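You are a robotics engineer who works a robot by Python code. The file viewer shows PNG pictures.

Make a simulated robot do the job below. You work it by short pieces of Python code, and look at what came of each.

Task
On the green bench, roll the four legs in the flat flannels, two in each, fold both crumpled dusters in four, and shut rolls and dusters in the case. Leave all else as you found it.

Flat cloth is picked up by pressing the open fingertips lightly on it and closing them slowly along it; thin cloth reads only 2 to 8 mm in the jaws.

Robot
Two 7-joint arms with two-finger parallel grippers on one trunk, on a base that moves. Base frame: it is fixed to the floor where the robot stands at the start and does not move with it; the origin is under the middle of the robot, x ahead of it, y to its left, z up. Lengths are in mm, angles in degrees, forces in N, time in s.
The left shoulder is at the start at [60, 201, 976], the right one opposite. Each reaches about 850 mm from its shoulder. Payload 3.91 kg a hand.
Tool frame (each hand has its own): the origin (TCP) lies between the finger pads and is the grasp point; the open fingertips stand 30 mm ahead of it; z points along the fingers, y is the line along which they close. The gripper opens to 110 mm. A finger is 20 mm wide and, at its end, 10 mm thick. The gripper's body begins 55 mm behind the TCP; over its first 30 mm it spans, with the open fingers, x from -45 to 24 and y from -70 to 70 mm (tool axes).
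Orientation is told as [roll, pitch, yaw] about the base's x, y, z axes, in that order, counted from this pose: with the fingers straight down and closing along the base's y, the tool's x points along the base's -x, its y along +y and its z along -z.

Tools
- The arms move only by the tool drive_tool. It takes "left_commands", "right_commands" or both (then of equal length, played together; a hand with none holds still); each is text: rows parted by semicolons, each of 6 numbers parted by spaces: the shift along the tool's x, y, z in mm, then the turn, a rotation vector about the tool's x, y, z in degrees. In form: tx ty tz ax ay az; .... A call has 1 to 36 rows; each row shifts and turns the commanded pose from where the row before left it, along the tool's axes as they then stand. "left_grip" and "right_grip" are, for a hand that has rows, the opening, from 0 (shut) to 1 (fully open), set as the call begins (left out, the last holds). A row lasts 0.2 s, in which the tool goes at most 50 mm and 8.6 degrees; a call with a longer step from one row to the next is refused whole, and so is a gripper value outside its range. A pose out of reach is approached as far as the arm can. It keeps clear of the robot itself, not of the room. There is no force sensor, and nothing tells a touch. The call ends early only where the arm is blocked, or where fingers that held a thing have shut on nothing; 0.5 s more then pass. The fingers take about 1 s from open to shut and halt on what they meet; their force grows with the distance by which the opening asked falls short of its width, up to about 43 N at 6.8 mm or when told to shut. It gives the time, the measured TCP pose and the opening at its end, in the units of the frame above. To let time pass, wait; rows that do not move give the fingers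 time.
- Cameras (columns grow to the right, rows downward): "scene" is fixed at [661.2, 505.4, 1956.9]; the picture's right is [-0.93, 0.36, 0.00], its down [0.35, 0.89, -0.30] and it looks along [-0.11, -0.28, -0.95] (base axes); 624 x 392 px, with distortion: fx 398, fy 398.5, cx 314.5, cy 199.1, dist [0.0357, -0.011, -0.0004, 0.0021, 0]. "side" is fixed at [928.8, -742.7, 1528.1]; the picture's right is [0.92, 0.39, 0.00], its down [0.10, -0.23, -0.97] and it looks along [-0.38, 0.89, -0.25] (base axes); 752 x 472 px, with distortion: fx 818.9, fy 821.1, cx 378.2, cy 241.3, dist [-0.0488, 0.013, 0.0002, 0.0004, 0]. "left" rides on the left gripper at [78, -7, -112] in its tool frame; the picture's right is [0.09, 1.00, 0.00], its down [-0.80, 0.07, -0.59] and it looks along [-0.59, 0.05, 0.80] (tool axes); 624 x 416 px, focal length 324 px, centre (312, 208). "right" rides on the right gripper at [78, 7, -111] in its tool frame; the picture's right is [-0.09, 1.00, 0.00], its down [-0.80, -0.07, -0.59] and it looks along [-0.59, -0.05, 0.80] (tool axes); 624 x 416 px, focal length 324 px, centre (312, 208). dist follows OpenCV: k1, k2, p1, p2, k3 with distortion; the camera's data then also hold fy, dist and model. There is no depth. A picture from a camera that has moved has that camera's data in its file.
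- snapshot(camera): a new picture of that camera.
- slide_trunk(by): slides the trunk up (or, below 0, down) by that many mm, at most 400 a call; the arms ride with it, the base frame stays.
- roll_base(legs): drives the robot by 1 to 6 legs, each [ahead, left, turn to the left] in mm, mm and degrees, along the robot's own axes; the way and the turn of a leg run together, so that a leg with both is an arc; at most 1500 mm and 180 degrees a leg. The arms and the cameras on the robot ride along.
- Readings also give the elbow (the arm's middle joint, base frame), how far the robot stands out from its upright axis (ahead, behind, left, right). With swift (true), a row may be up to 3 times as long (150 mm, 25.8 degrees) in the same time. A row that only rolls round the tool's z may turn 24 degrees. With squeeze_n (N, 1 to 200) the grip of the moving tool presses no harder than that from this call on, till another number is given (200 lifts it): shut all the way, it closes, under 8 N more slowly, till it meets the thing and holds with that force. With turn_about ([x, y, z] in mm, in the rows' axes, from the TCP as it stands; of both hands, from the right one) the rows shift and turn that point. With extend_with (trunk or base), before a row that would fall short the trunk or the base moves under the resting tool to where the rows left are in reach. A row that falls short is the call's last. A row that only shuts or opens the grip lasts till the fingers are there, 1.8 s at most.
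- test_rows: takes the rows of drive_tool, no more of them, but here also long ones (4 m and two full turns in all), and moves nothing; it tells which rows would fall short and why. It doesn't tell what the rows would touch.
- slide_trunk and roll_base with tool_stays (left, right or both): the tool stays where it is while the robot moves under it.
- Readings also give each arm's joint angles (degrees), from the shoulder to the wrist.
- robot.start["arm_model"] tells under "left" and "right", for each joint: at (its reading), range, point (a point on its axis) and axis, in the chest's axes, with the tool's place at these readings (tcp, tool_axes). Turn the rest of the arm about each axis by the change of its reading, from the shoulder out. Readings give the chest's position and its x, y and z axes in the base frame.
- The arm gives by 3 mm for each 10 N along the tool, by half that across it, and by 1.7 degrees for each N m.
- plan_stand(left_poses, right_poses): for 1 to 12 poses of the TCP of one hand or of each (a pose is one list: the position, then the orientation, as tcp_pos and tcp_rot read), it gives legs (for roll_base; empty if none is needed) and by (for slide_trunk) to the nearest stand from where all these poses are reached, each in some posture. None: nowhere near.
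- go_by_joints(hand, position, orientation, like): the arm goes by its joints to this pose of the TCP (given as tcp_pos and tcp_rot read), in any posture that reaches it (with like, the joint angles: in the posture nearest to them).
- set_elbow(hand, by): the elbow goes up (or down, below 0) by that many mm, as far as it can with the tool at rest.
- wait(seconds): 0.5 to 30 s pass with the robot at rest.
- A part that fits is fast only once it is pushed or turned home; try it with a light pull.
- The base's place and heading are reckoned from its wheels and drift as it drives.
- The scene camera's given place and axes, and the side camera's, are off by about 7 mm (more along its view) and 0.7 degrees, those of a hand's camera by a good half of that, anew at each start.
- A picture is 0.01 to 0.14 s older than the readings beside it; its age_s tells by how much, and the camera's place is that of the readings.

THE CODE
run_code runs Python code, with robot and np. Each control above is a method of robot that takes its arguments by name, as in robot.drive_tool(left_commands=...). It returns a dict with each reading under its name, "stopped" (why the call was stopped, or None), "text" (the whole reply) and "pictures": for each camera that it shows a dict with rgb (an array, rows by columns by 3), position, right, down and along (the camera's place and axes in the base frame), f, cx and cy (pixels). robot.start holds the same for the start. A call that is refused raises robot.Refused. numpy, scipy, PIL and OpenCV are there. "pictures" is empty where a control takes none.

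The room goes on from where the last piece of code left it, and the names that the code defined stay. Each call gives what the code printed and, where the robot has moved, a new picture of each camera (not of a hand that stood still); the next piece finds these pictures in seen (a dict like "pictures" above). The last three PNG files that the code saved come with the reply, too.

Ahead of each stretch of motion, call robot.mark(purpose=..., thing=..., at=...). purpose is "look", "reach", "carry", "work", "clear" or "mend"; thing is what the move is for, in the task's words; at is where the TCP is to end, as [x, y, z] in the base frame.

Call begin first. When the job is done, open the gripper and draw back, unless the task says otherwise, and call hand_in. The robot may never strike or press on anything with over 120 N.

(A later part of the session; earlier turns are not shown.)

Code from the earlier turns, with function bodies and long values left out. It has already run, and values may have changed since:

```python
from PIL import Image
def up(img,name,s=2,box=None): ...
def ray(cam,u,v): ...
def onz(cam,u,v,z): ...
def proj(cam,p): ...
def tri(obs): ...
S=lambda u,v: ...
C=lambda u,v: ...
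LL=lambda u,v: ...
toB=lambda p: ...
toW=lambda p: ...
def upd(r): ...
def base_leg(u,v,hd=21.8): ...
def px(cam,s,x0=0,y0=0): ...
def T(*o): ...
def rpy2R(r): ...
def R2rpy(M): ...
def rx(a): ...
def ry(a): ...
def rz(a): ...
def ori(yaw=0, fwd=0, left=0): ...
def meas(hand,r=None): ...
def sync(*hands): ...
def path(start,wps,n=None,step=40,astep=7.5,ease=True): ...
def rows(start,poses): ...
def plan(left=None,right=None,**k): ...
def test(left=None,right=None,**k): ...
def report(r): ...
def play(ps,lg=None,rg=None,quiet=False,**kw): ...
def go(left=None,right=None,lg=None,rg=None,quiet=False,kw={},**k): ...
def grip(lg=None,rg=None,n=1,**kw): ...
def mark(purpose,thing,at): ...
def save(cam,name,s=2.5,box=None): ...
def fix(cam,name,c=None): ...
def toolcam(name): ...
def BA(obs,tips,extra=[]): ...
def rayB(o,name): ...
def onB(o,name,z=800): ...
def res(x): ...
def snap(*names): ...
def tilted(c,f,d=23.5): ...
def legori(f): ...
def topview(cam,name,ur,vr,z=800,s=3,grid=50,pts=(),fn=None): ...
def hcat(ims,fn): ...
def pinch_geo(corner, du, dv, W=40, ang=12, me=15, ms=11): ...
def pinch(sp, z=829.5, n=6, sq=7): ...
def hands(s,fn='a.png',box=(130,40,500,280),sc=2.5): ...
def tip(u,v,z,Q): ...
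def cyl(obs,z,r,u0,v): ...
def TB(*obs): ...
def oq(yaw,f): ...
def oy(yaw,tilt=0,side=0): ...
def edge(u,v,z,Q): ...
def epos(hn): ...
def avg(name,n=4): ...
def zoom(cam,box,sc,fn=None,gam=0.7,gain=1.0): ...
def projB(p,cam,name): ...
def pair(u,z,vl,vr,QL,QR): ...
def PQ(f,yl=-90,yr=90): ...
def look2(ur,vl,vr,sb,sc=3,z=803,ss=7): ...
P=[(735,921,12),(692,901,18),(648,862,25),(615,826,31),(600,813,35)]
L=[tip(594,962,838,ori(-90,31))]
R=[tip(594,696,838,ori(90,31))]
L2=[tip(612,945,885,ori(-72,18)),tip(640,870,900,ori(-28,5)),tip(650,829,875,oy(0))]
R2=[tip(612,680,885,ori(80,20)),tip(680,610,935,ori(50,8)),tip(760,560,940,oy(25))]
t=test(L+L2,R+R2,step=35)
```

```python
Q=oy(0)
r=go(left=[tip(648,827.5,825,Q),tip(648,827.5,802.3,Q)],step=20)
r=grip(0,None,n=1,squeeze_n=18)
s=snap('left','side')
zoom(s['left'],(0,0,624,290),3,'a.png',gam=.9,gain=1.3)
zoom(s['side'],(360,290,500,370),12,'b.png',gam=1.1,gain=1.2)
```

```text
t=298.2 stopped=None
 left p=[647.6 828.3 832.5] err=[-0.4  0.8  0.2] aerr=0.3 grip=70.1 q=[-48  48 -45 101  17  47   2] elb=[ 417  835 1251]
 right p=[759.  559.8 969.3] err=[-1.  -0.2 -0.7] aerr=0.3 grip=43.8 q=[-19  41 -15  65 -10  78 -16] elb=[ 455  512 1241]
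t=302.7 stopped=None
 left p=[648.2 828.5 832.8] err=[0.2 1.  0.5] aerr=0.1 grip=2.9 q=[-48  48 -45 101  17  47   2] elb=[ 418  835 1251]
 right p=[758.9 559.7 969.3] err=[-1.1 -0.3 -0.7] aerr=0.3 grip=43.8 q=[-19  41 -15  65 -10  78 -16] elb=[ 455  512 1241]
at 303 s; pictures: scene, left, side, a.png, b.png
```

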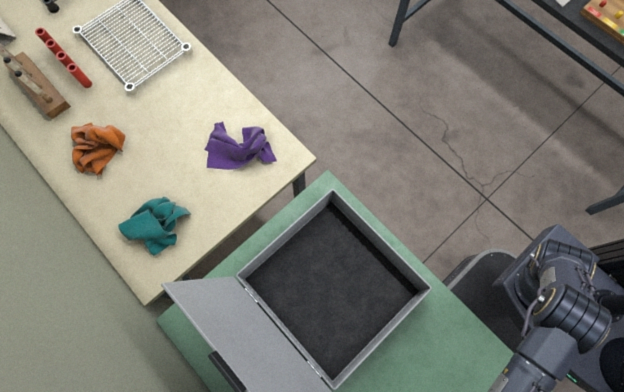

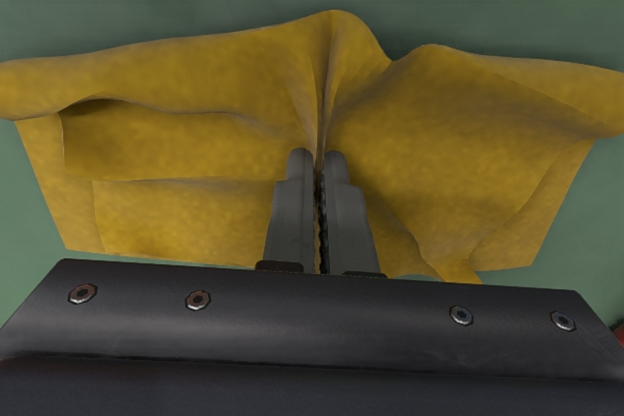

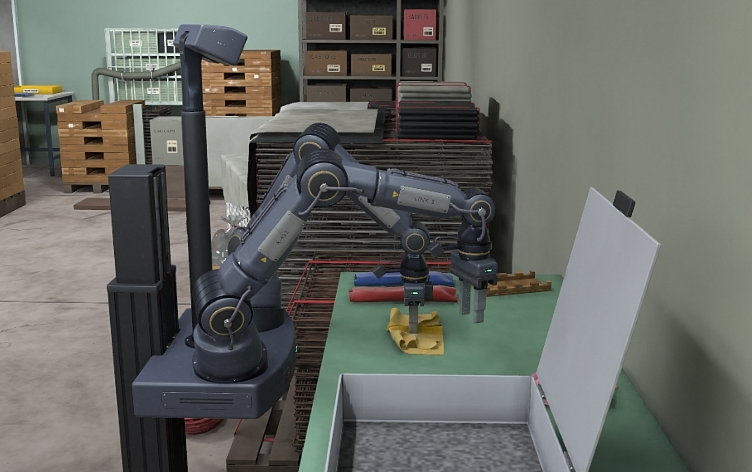

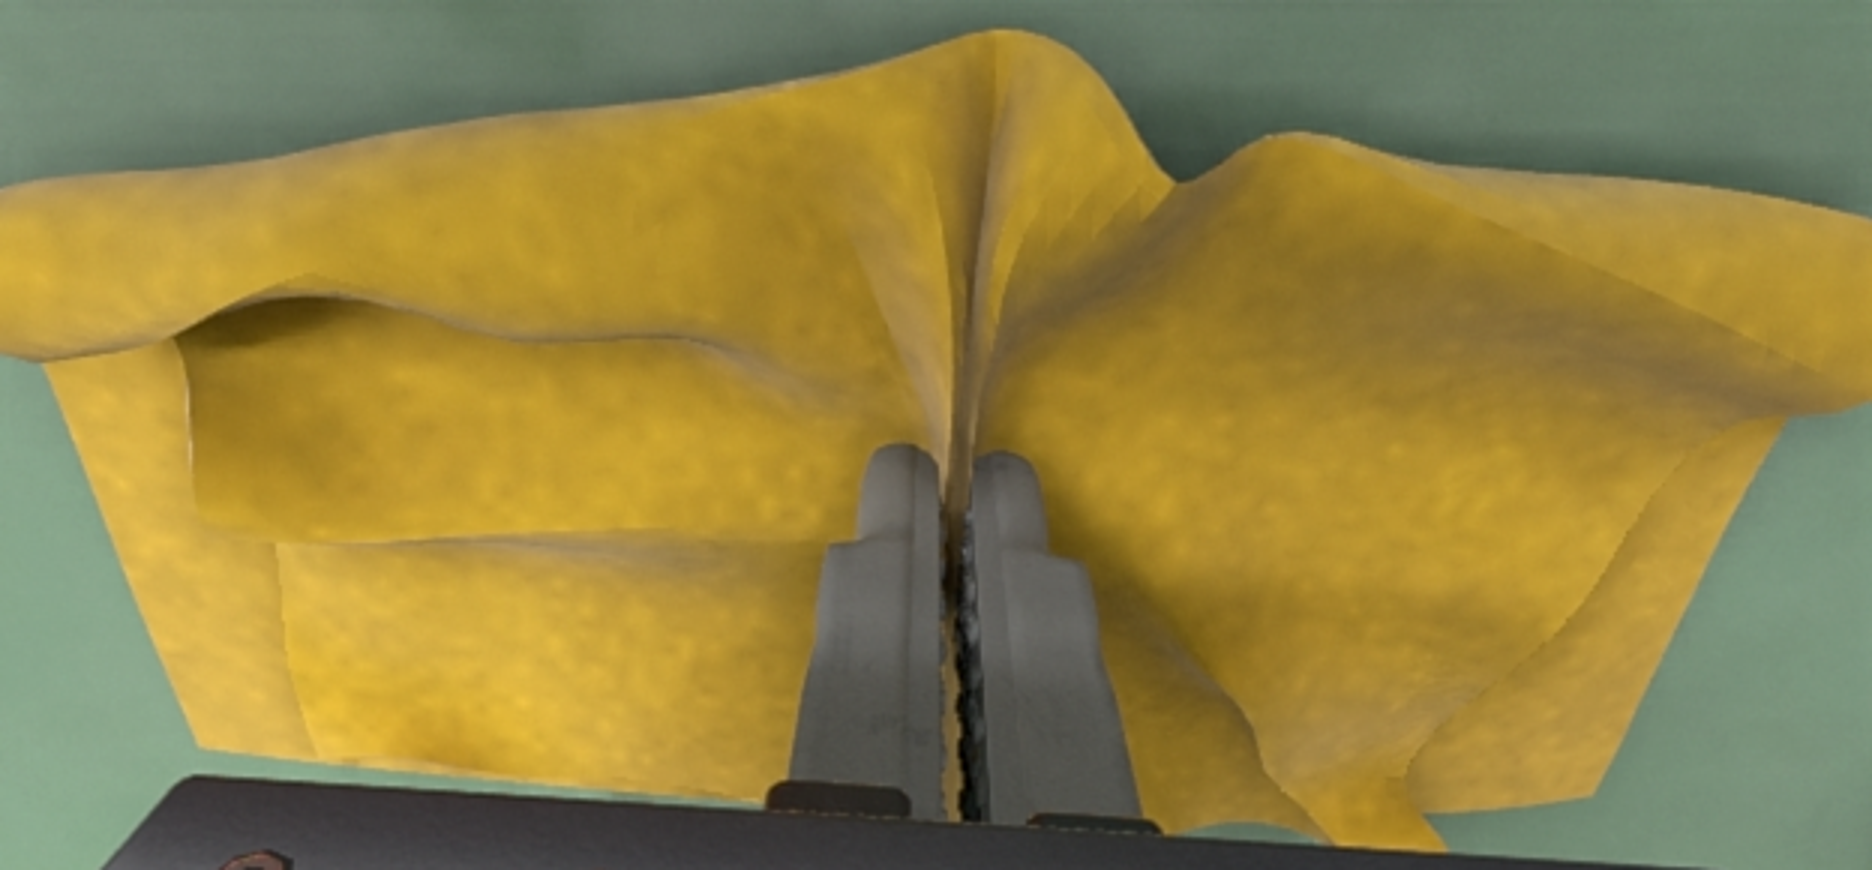

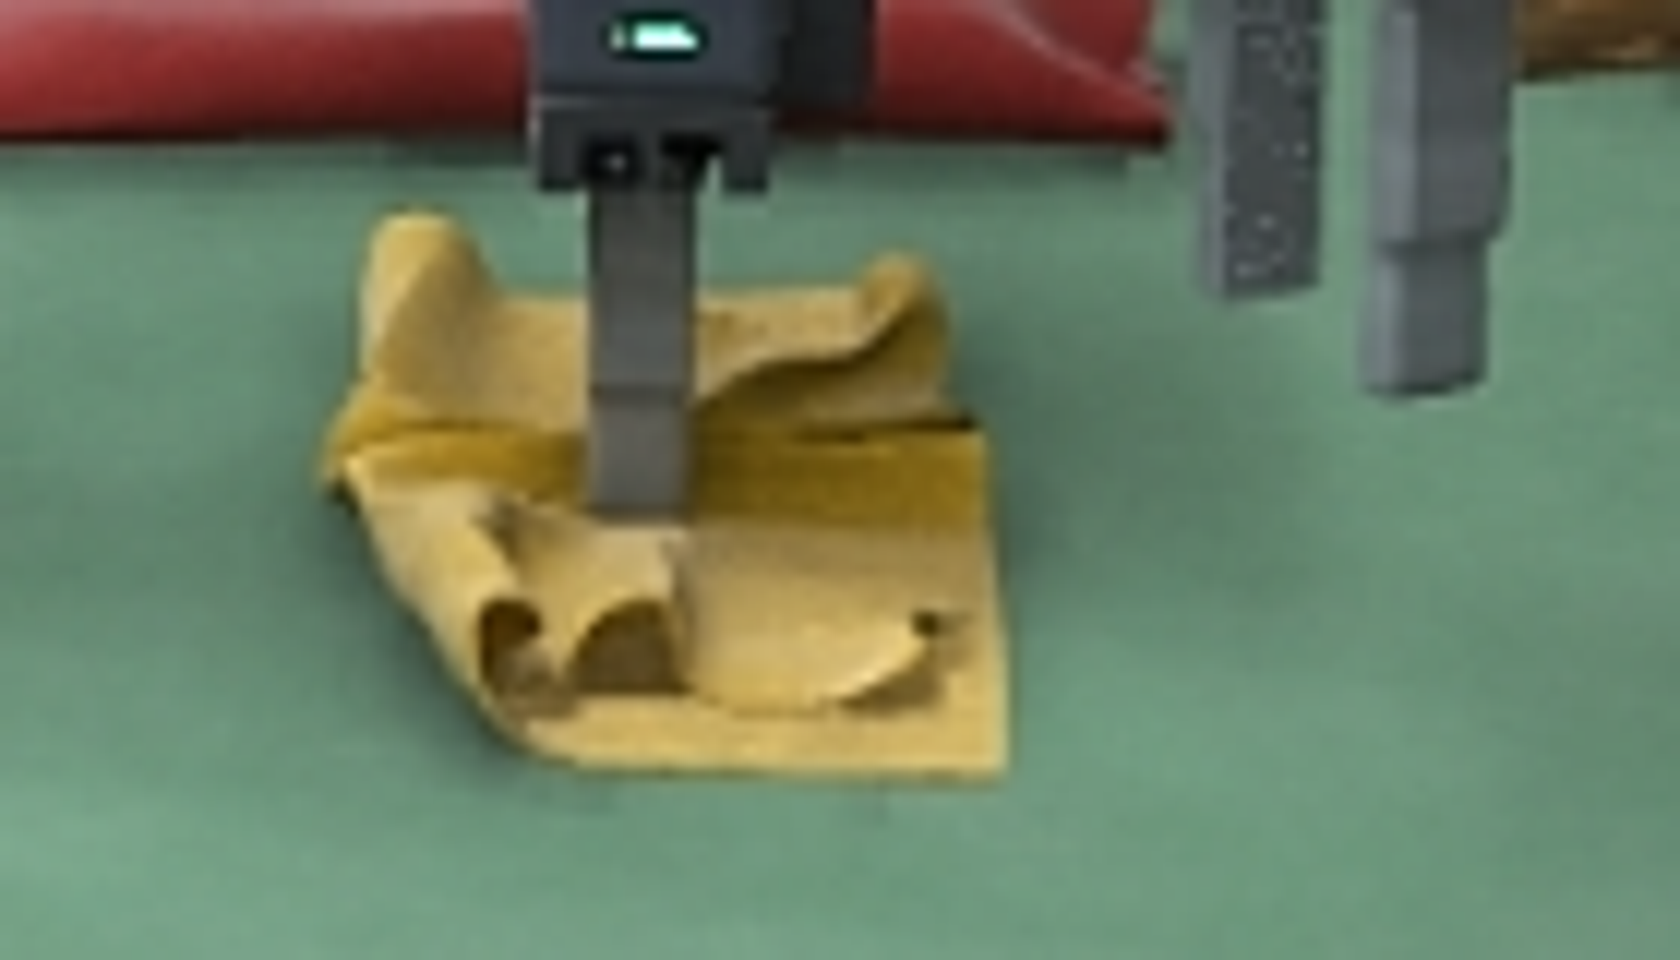

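```python
mark('mend','yellow duster, upper layer',[648,827.5,832])
r=grip(78,None,n=1)
s=snap('left','side')
zoom(s['left'],(0,0,624,290),3,'a.png',gam=.9,gain=1.3)
zoom(s['side'],(360,290,500,370),12,'b.png',gam=1.1,gain=1.2)
```

```text
t=303.7 stopped=None
 left p=[648.2 828.6 832.2] err=[ 0.2  1.1 -0.1] aerr=0.2 grip=77.4 q=[-48  48 -45 100  17  47   2] elb=[ 418  835 1251]
 right p=[759.  559.8 969.3] err=[-1.  -0.2 -0.7] aerr=0.3 grip=43.8 q=[-19  41 -15  65 -10  78 -16] elb=[ 455  512 1241]
at 304 s; pictures: scene, left, side, a.png, b.png
```

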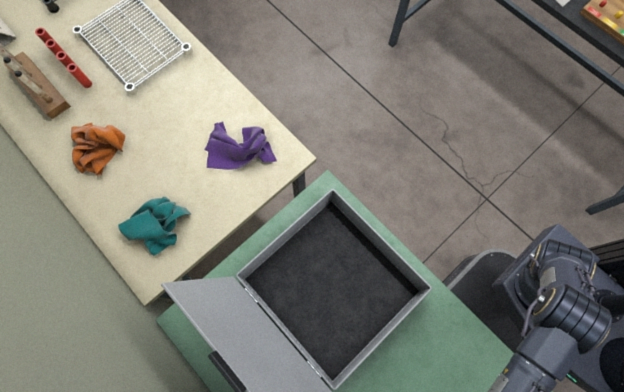

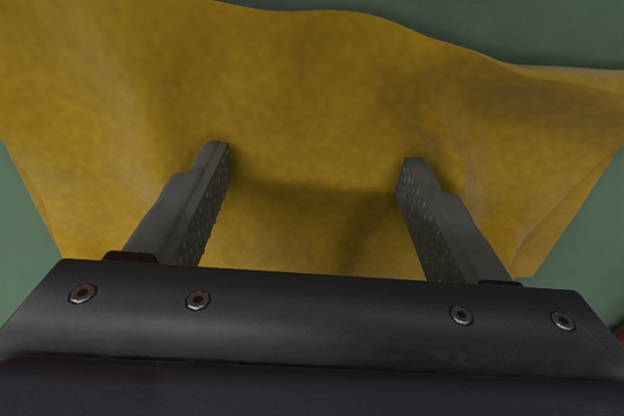

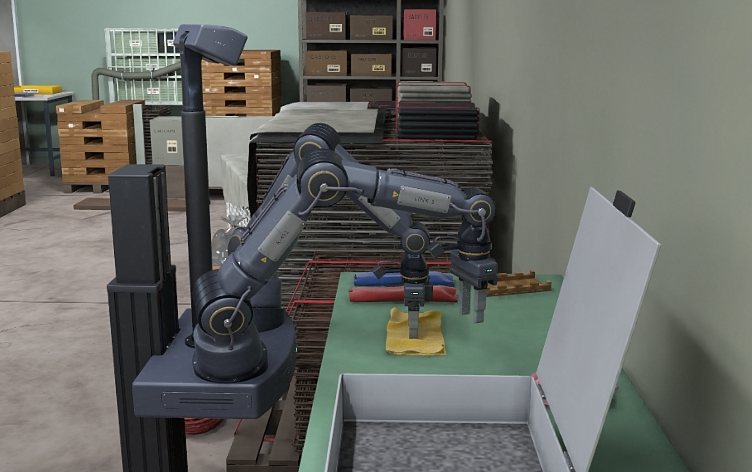

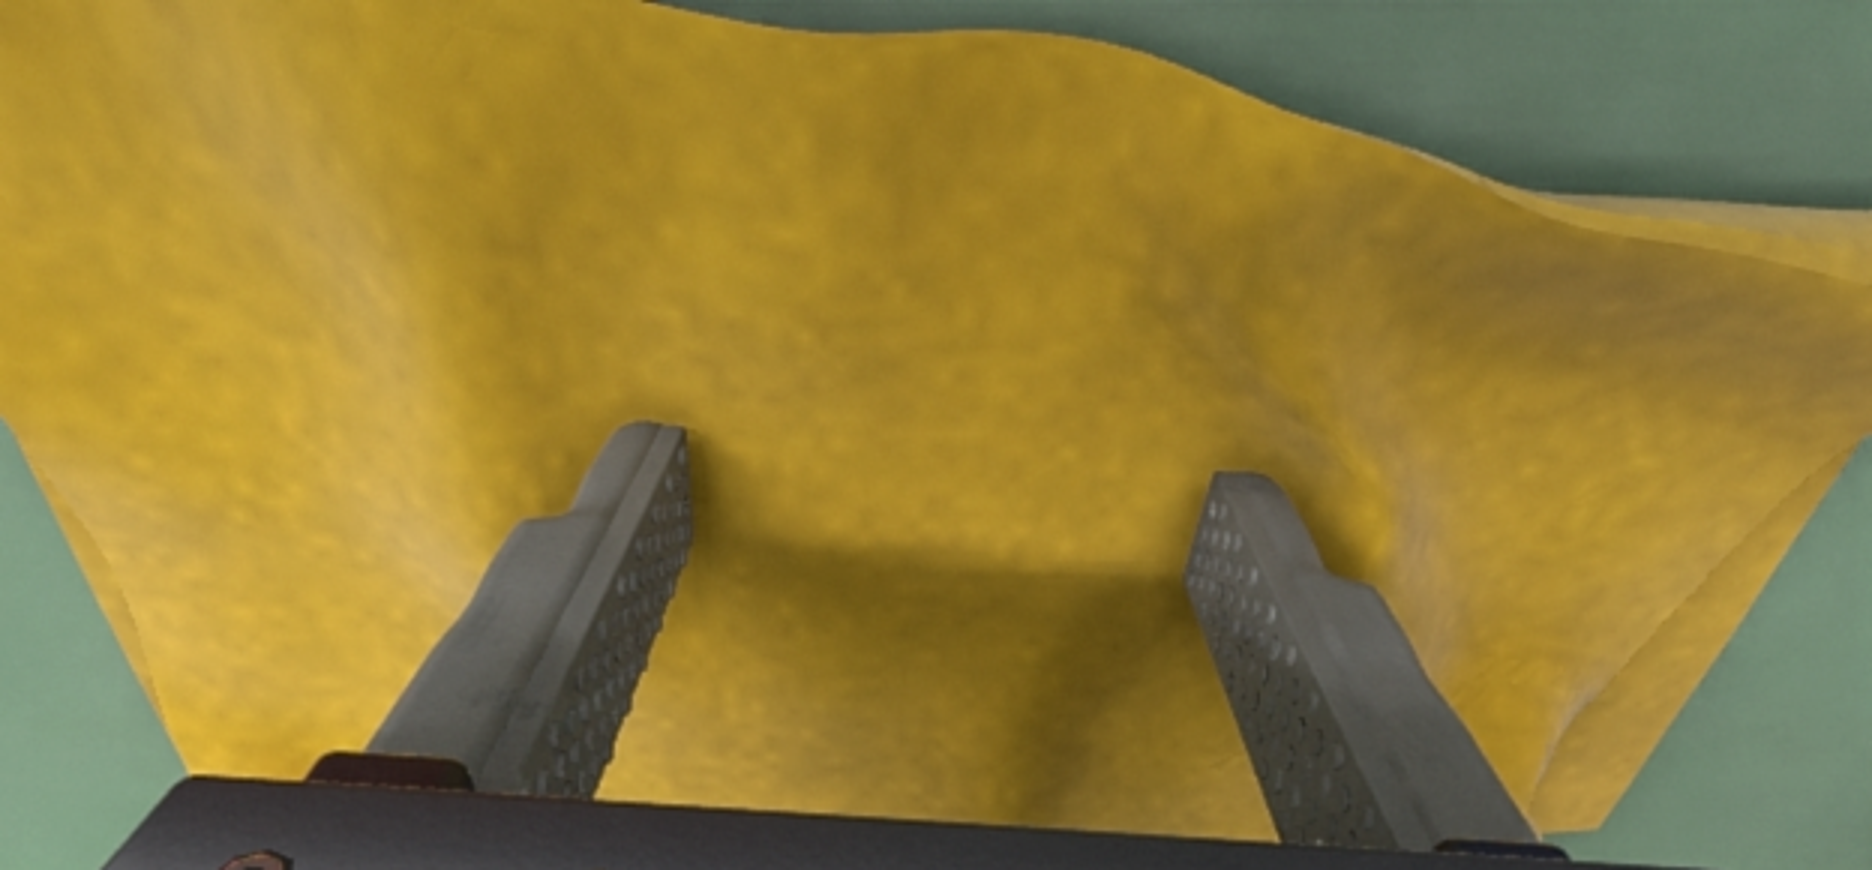

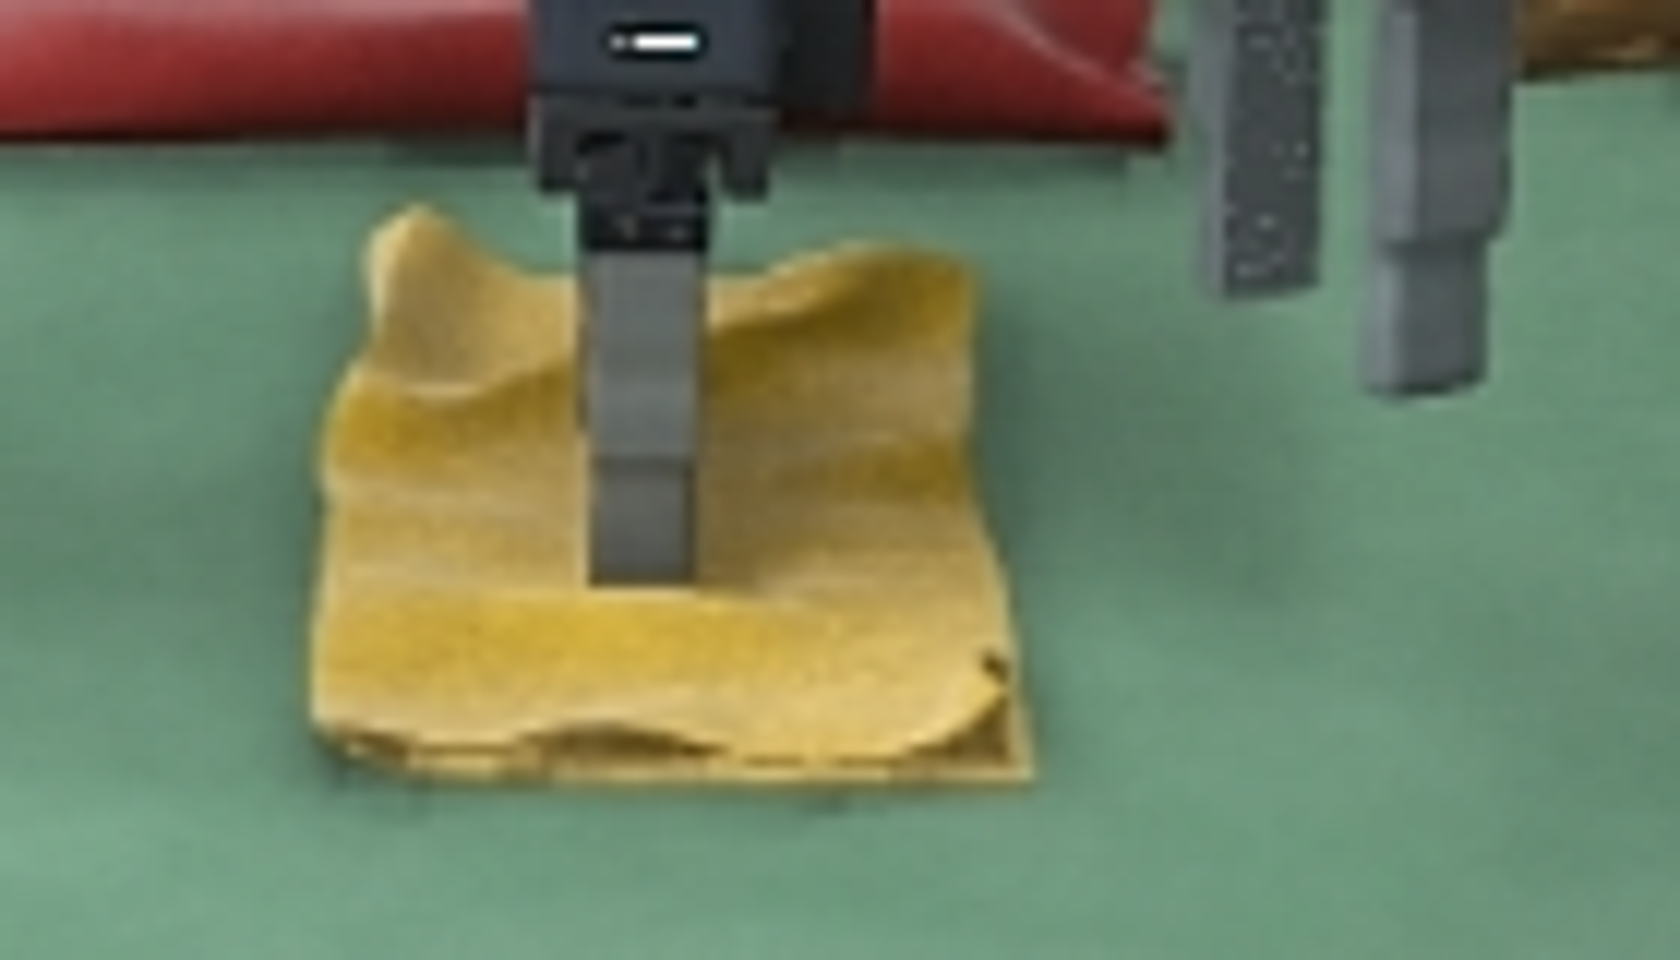

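```python
r=grip(110,None,n=1)
s0=snap('left','side')
mark('reach','yellow duster, middle of the strip',[648,827.5,829])
r=go(left=[tip(648,827.5,798.8,oy(0))],n=1)
r=grip(84,None,n=1)
s=snap('left','side')
a=topview(s0['left'],'left',(570,740),(670,990),z=804,s=4,grid=20);b=topview(s['left'],'left',(570,740),(670,990),z=804,s=4,grid=20)
def vcat(ims,fn):
    o=Image.new('RGB',(max(i.width for i in ims),sum(i.height for i in ims)));y=0
    for i in ims:o.paste(i,(0,y));y+=i.height
    o.save(fn)
vcat([a,b],'a.png')
hcat([zoom(x['side'],(375,295,455,365),12,gam=1.1,gain=1.2) for x in (s0,s)],'b.png')
```

```text
t=304.7 stopped=None
 left p=[648.2 828.2 832.4] err=[0.2 0.7 0.1] aerr=0.3 grip=109.4 q=[-48  48 -45 100  17  47   2] elb=[ 418  835 1251]
 right p=[759.  559.8 969.3] err=[-1.  -0.2 -0.7] aerr=0.3 grip=43.8 q=[-19  41 -15  65 -10  78 -16] elb=[ 455  512 1241]
t=305.2 stopped=None
 left p=[648.2 828.2 832. ] err=[0.2 0.7 3.2] aerr=0.2 grip=109.4 q=[-48  49 -44 100  17  47   2] elb=[ 419  835 1251]
 right p=[758.6 559.7 969.7] err=[-1.4 -0.3 -0.3] aerr=0.3 grip=43.8 q=[-19  41 -15  65 -10  78 -16] elb=[ 455  512 1241]
t=307.1 stopped=None
 left p=[648.8 827.8 832. ] err=[0.8 0.3 3.2] aerr=0.1 grip=83.2 q=[-48  49 -44 100  17  47   2] elb=[ 419  835 1251]
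 right p=[758.7 559.8 969.4] err=[-1.3 -0.2 -0.6] aerr=0.3 grip=43.8 q=[-19  41 -15  65 -10  78 -16] elb=[ 455  512 1241]
at 307 s; pictures: scene, left, side, a.png, b.png
```

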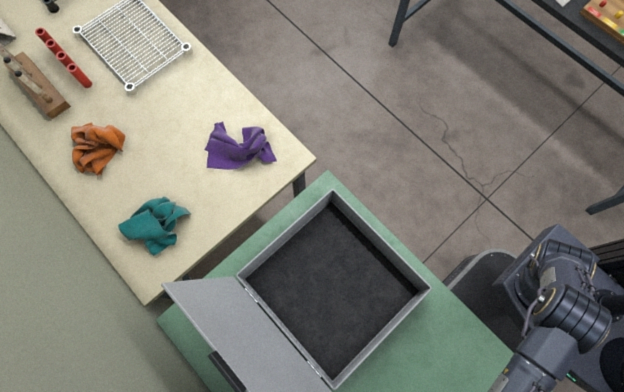

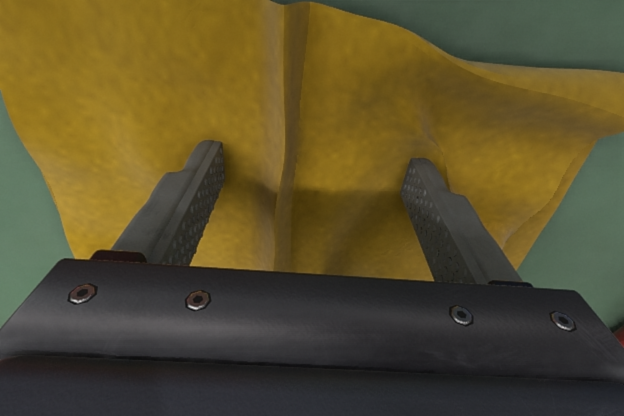

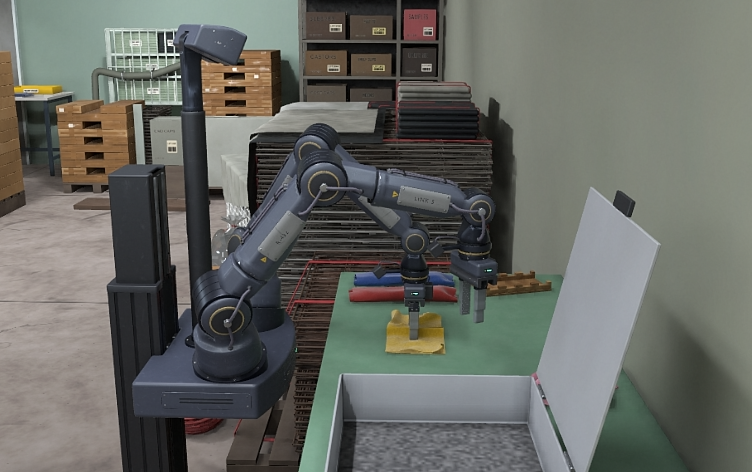

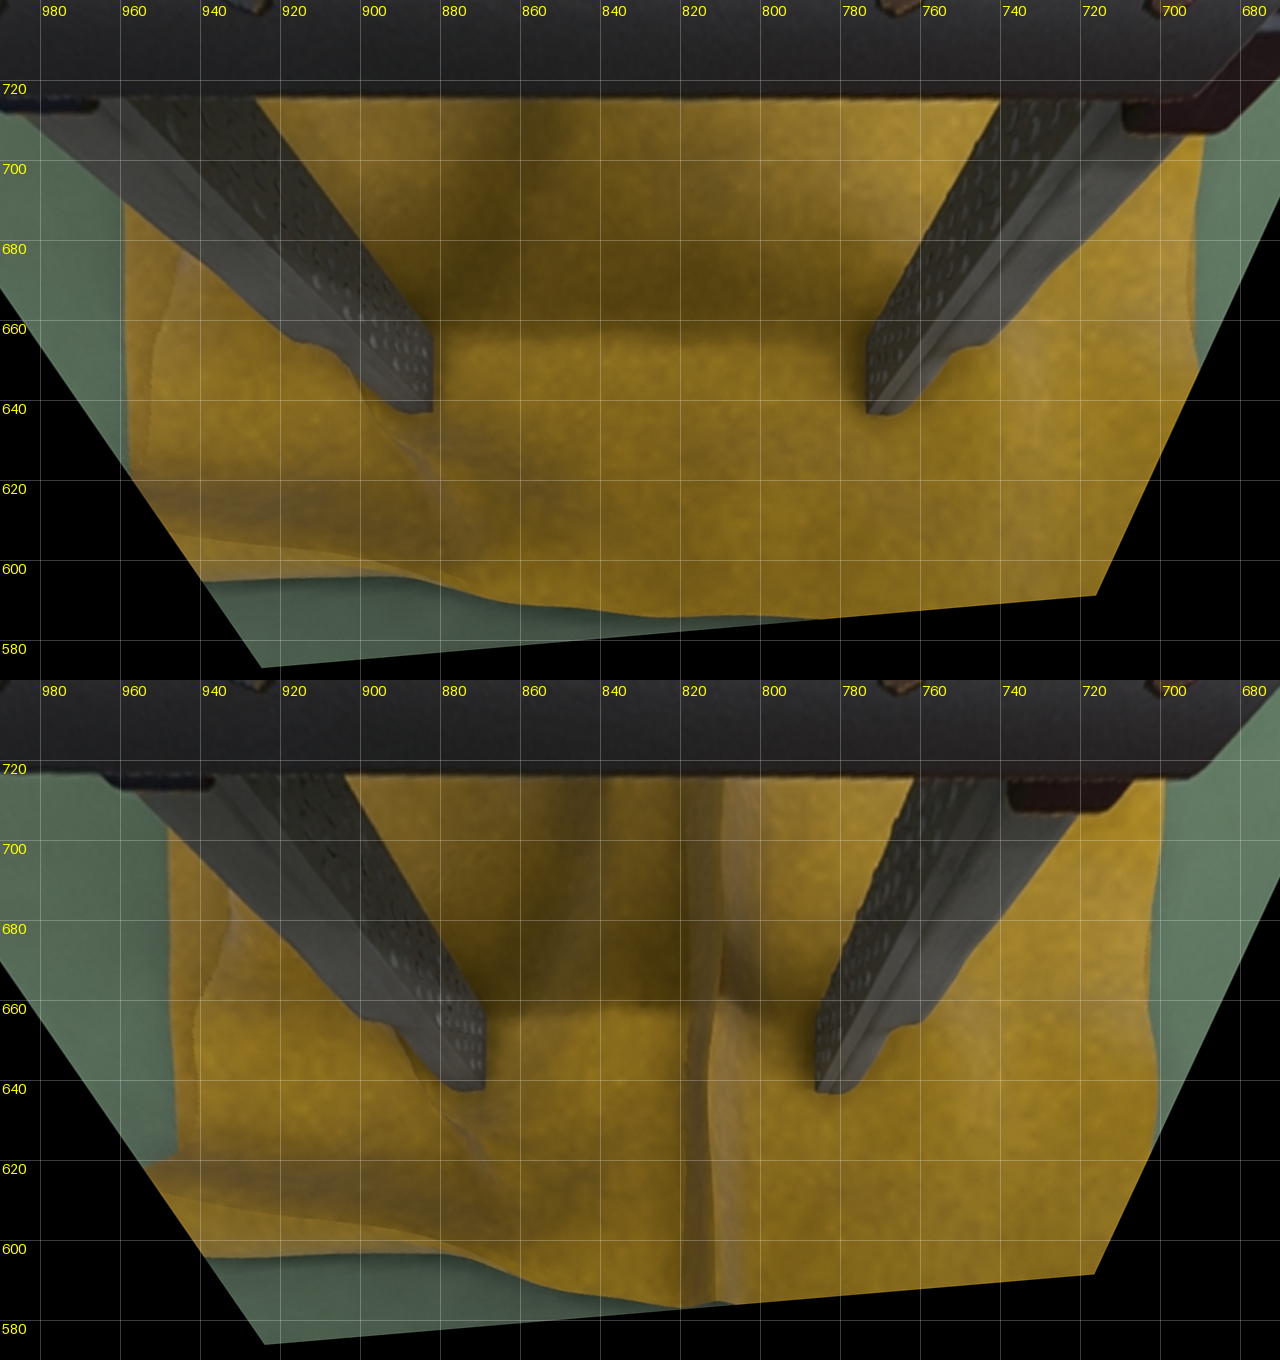

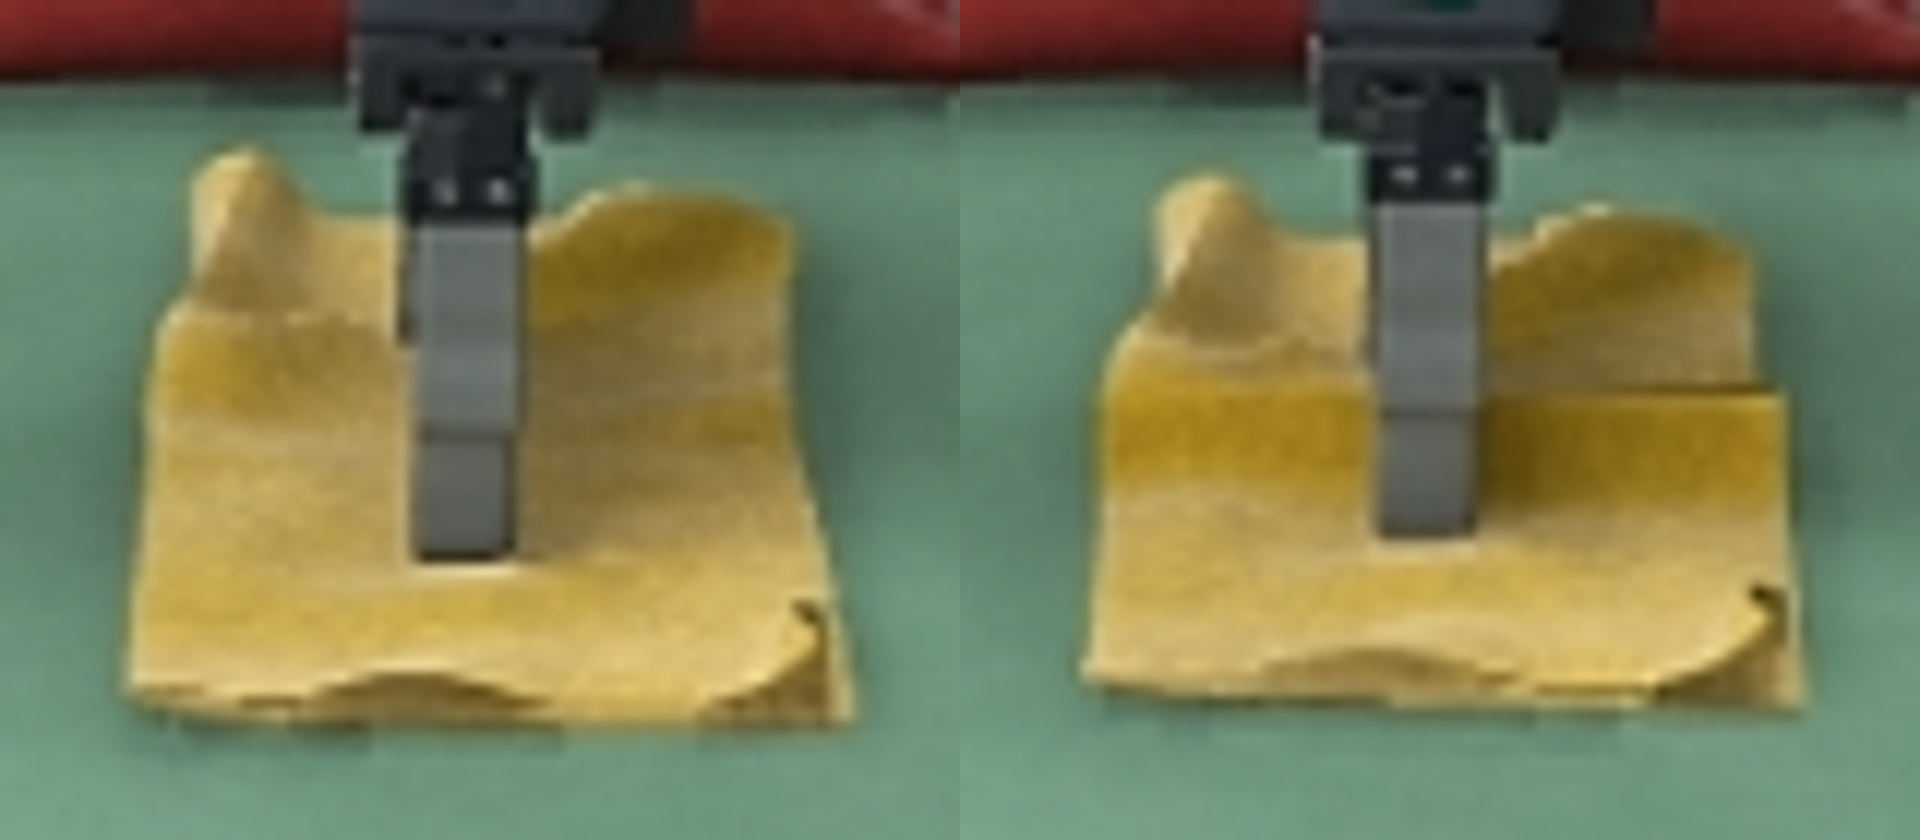

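```python
r=grip(0,None,n=1,squeeze_n=22)
s=snap('left','side')
zoom(s['left'],(0,0,624,290),3,'a.png',gam=.9,gain=1.3)
zoom(s['side'],(360,290,500,370),12,'b.png',gam=1.1,gain=1.2)
```

```text
t=311.1 stopped=None
 left p=[648.9 828.  832. ] err=[0.9 0.5 3.2] aerr=0.2 grip=4.2 q=[-48  48 -44 100  17  47   2] elb=[ 419  836 1251]
 right p=[758.8 559.7 969.4] err=[-1.2 -0.3 -0.6] aerr=0.3 grip=43.8 q=[-19  41 -15  65 -10  78 -16] elb=[ 455  512 1241]
at 311 s; pictures: scene, left, side, a.png, b.png
```

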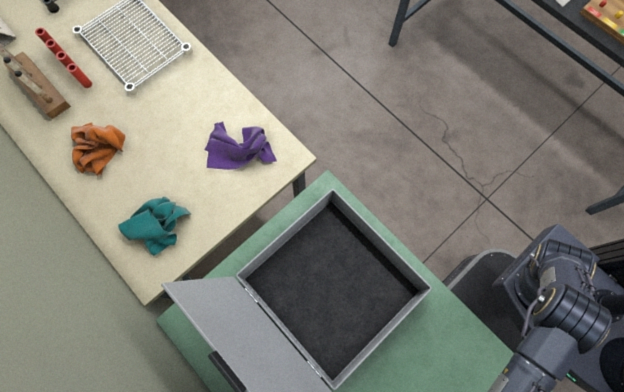

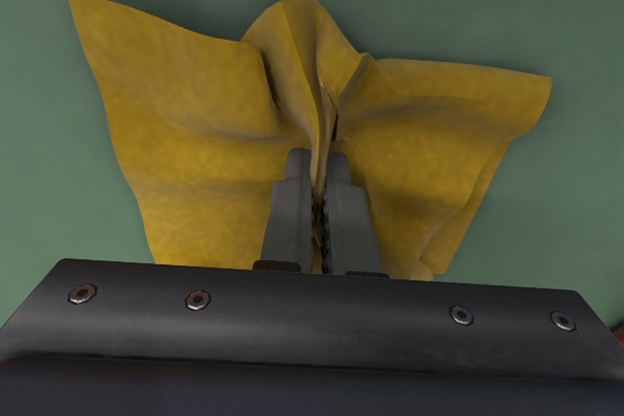

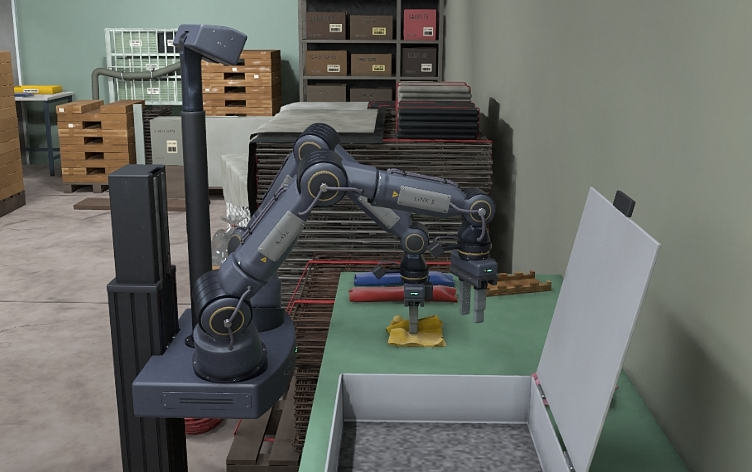

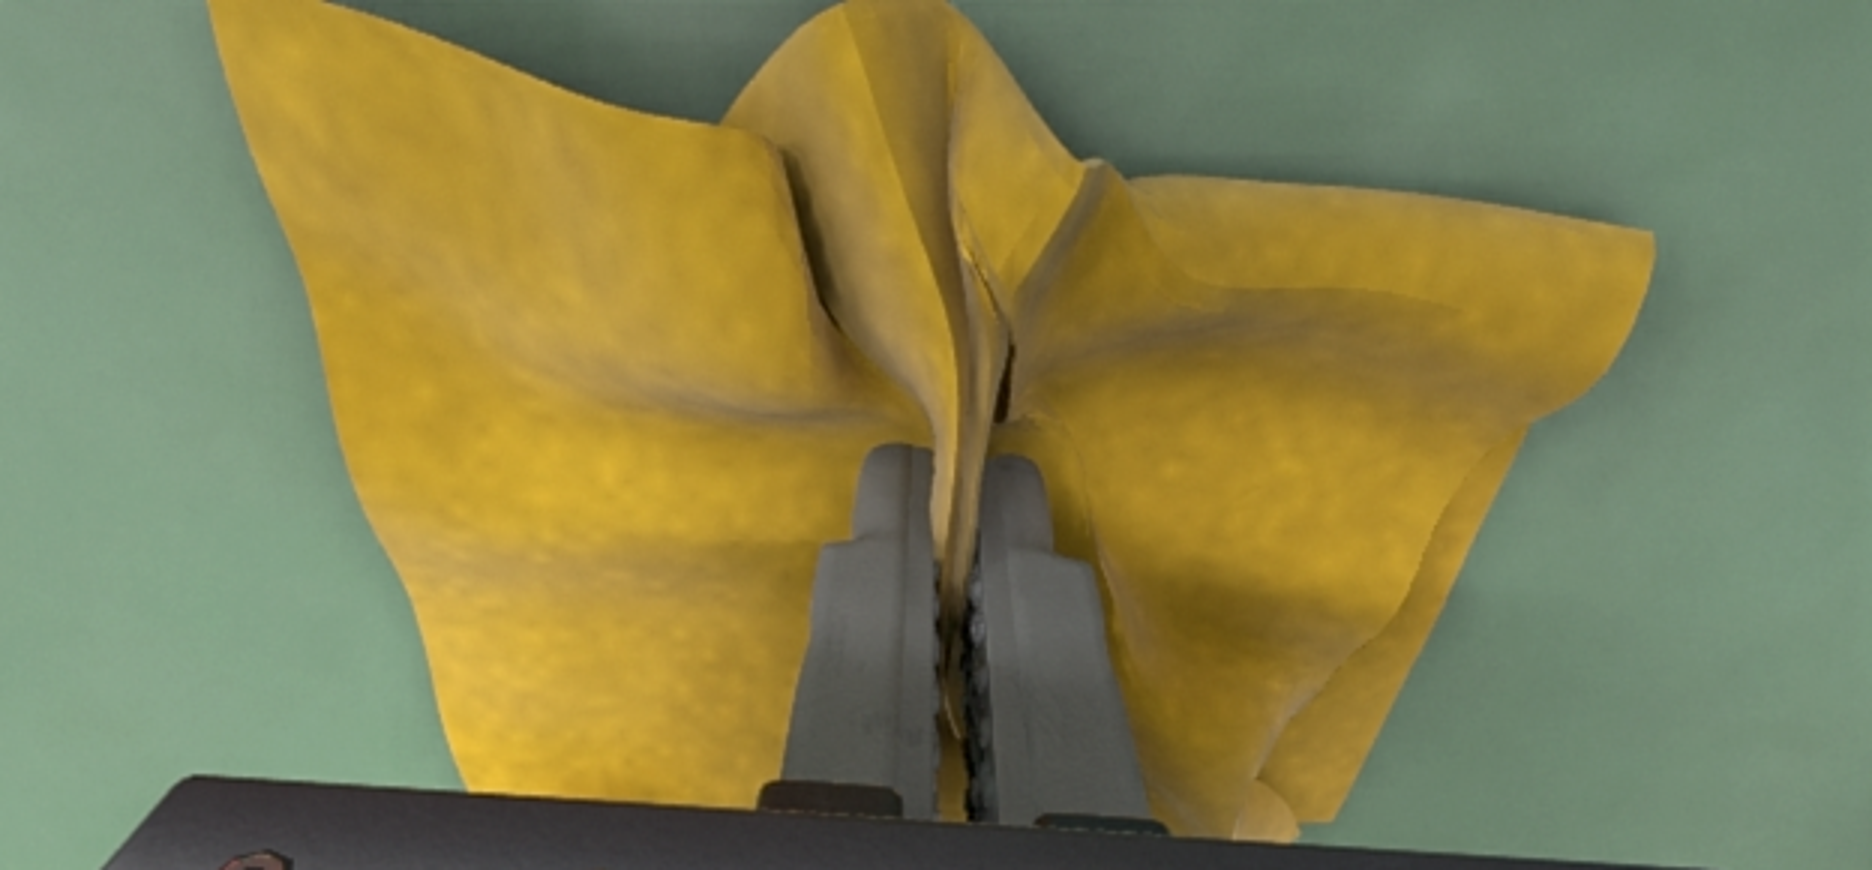

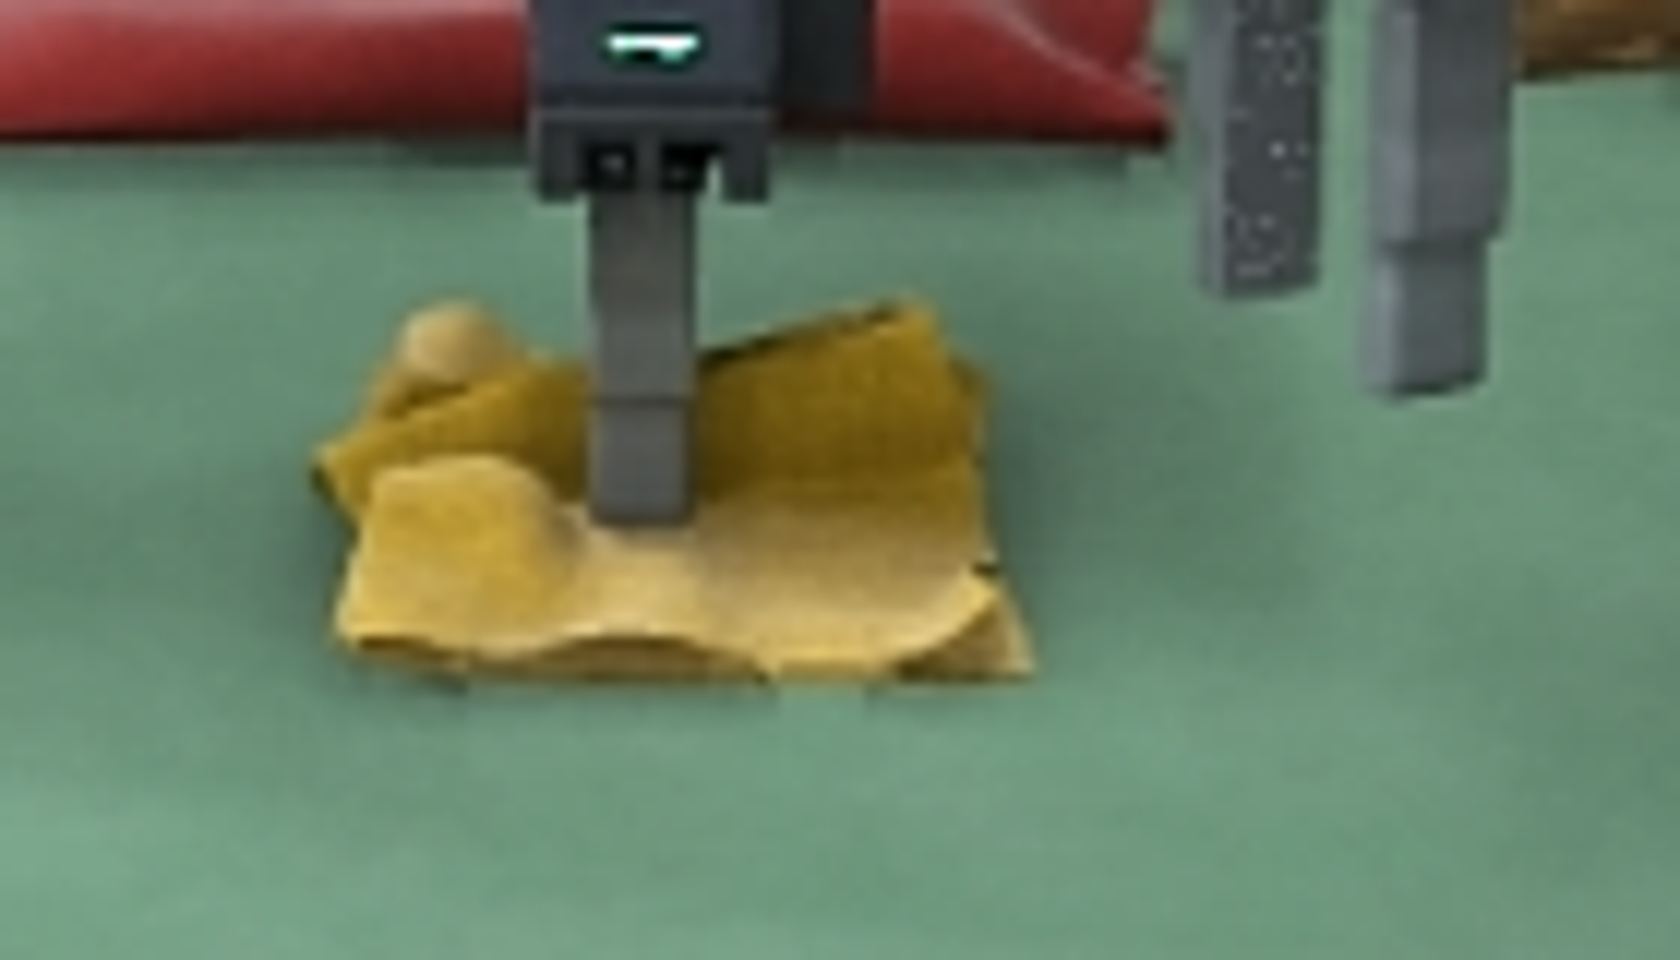

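```python
mark('work','yellow duster, second fold',[648,800,945])
r=go(left=[tip(648,824,850,oy(0)),tip(648,800,915,ori(0,0,-6))],step=22)
s=snap('left','side')
zoom(s['left'],(100,0,524,290),3.5,'a.png',gam=.9,gain=1.3)
zoom(s['side'],(360,250,480,360),10,'b.png',gam=1.1,gain=1.2)
```

```text
t=312.8 stopped=None
 left p=[648.2 803.9 944.6] err=[ 0.2  0.7 -0.2] aerr=0.3 grip=4.8 q=[-55  38 -48  93  15  64   6] elb=[ 369  868 1285]
 right p=[759.3 560.  968.9] err=[-0.7 -0.  -1.1] aerr=0.3 grip=43.8 q=[-19  41 -15  65 -10  78 -16] elb=[ 455  513 1241]
at 313 s; pictures: scene, left, side, a.png, b.png
```

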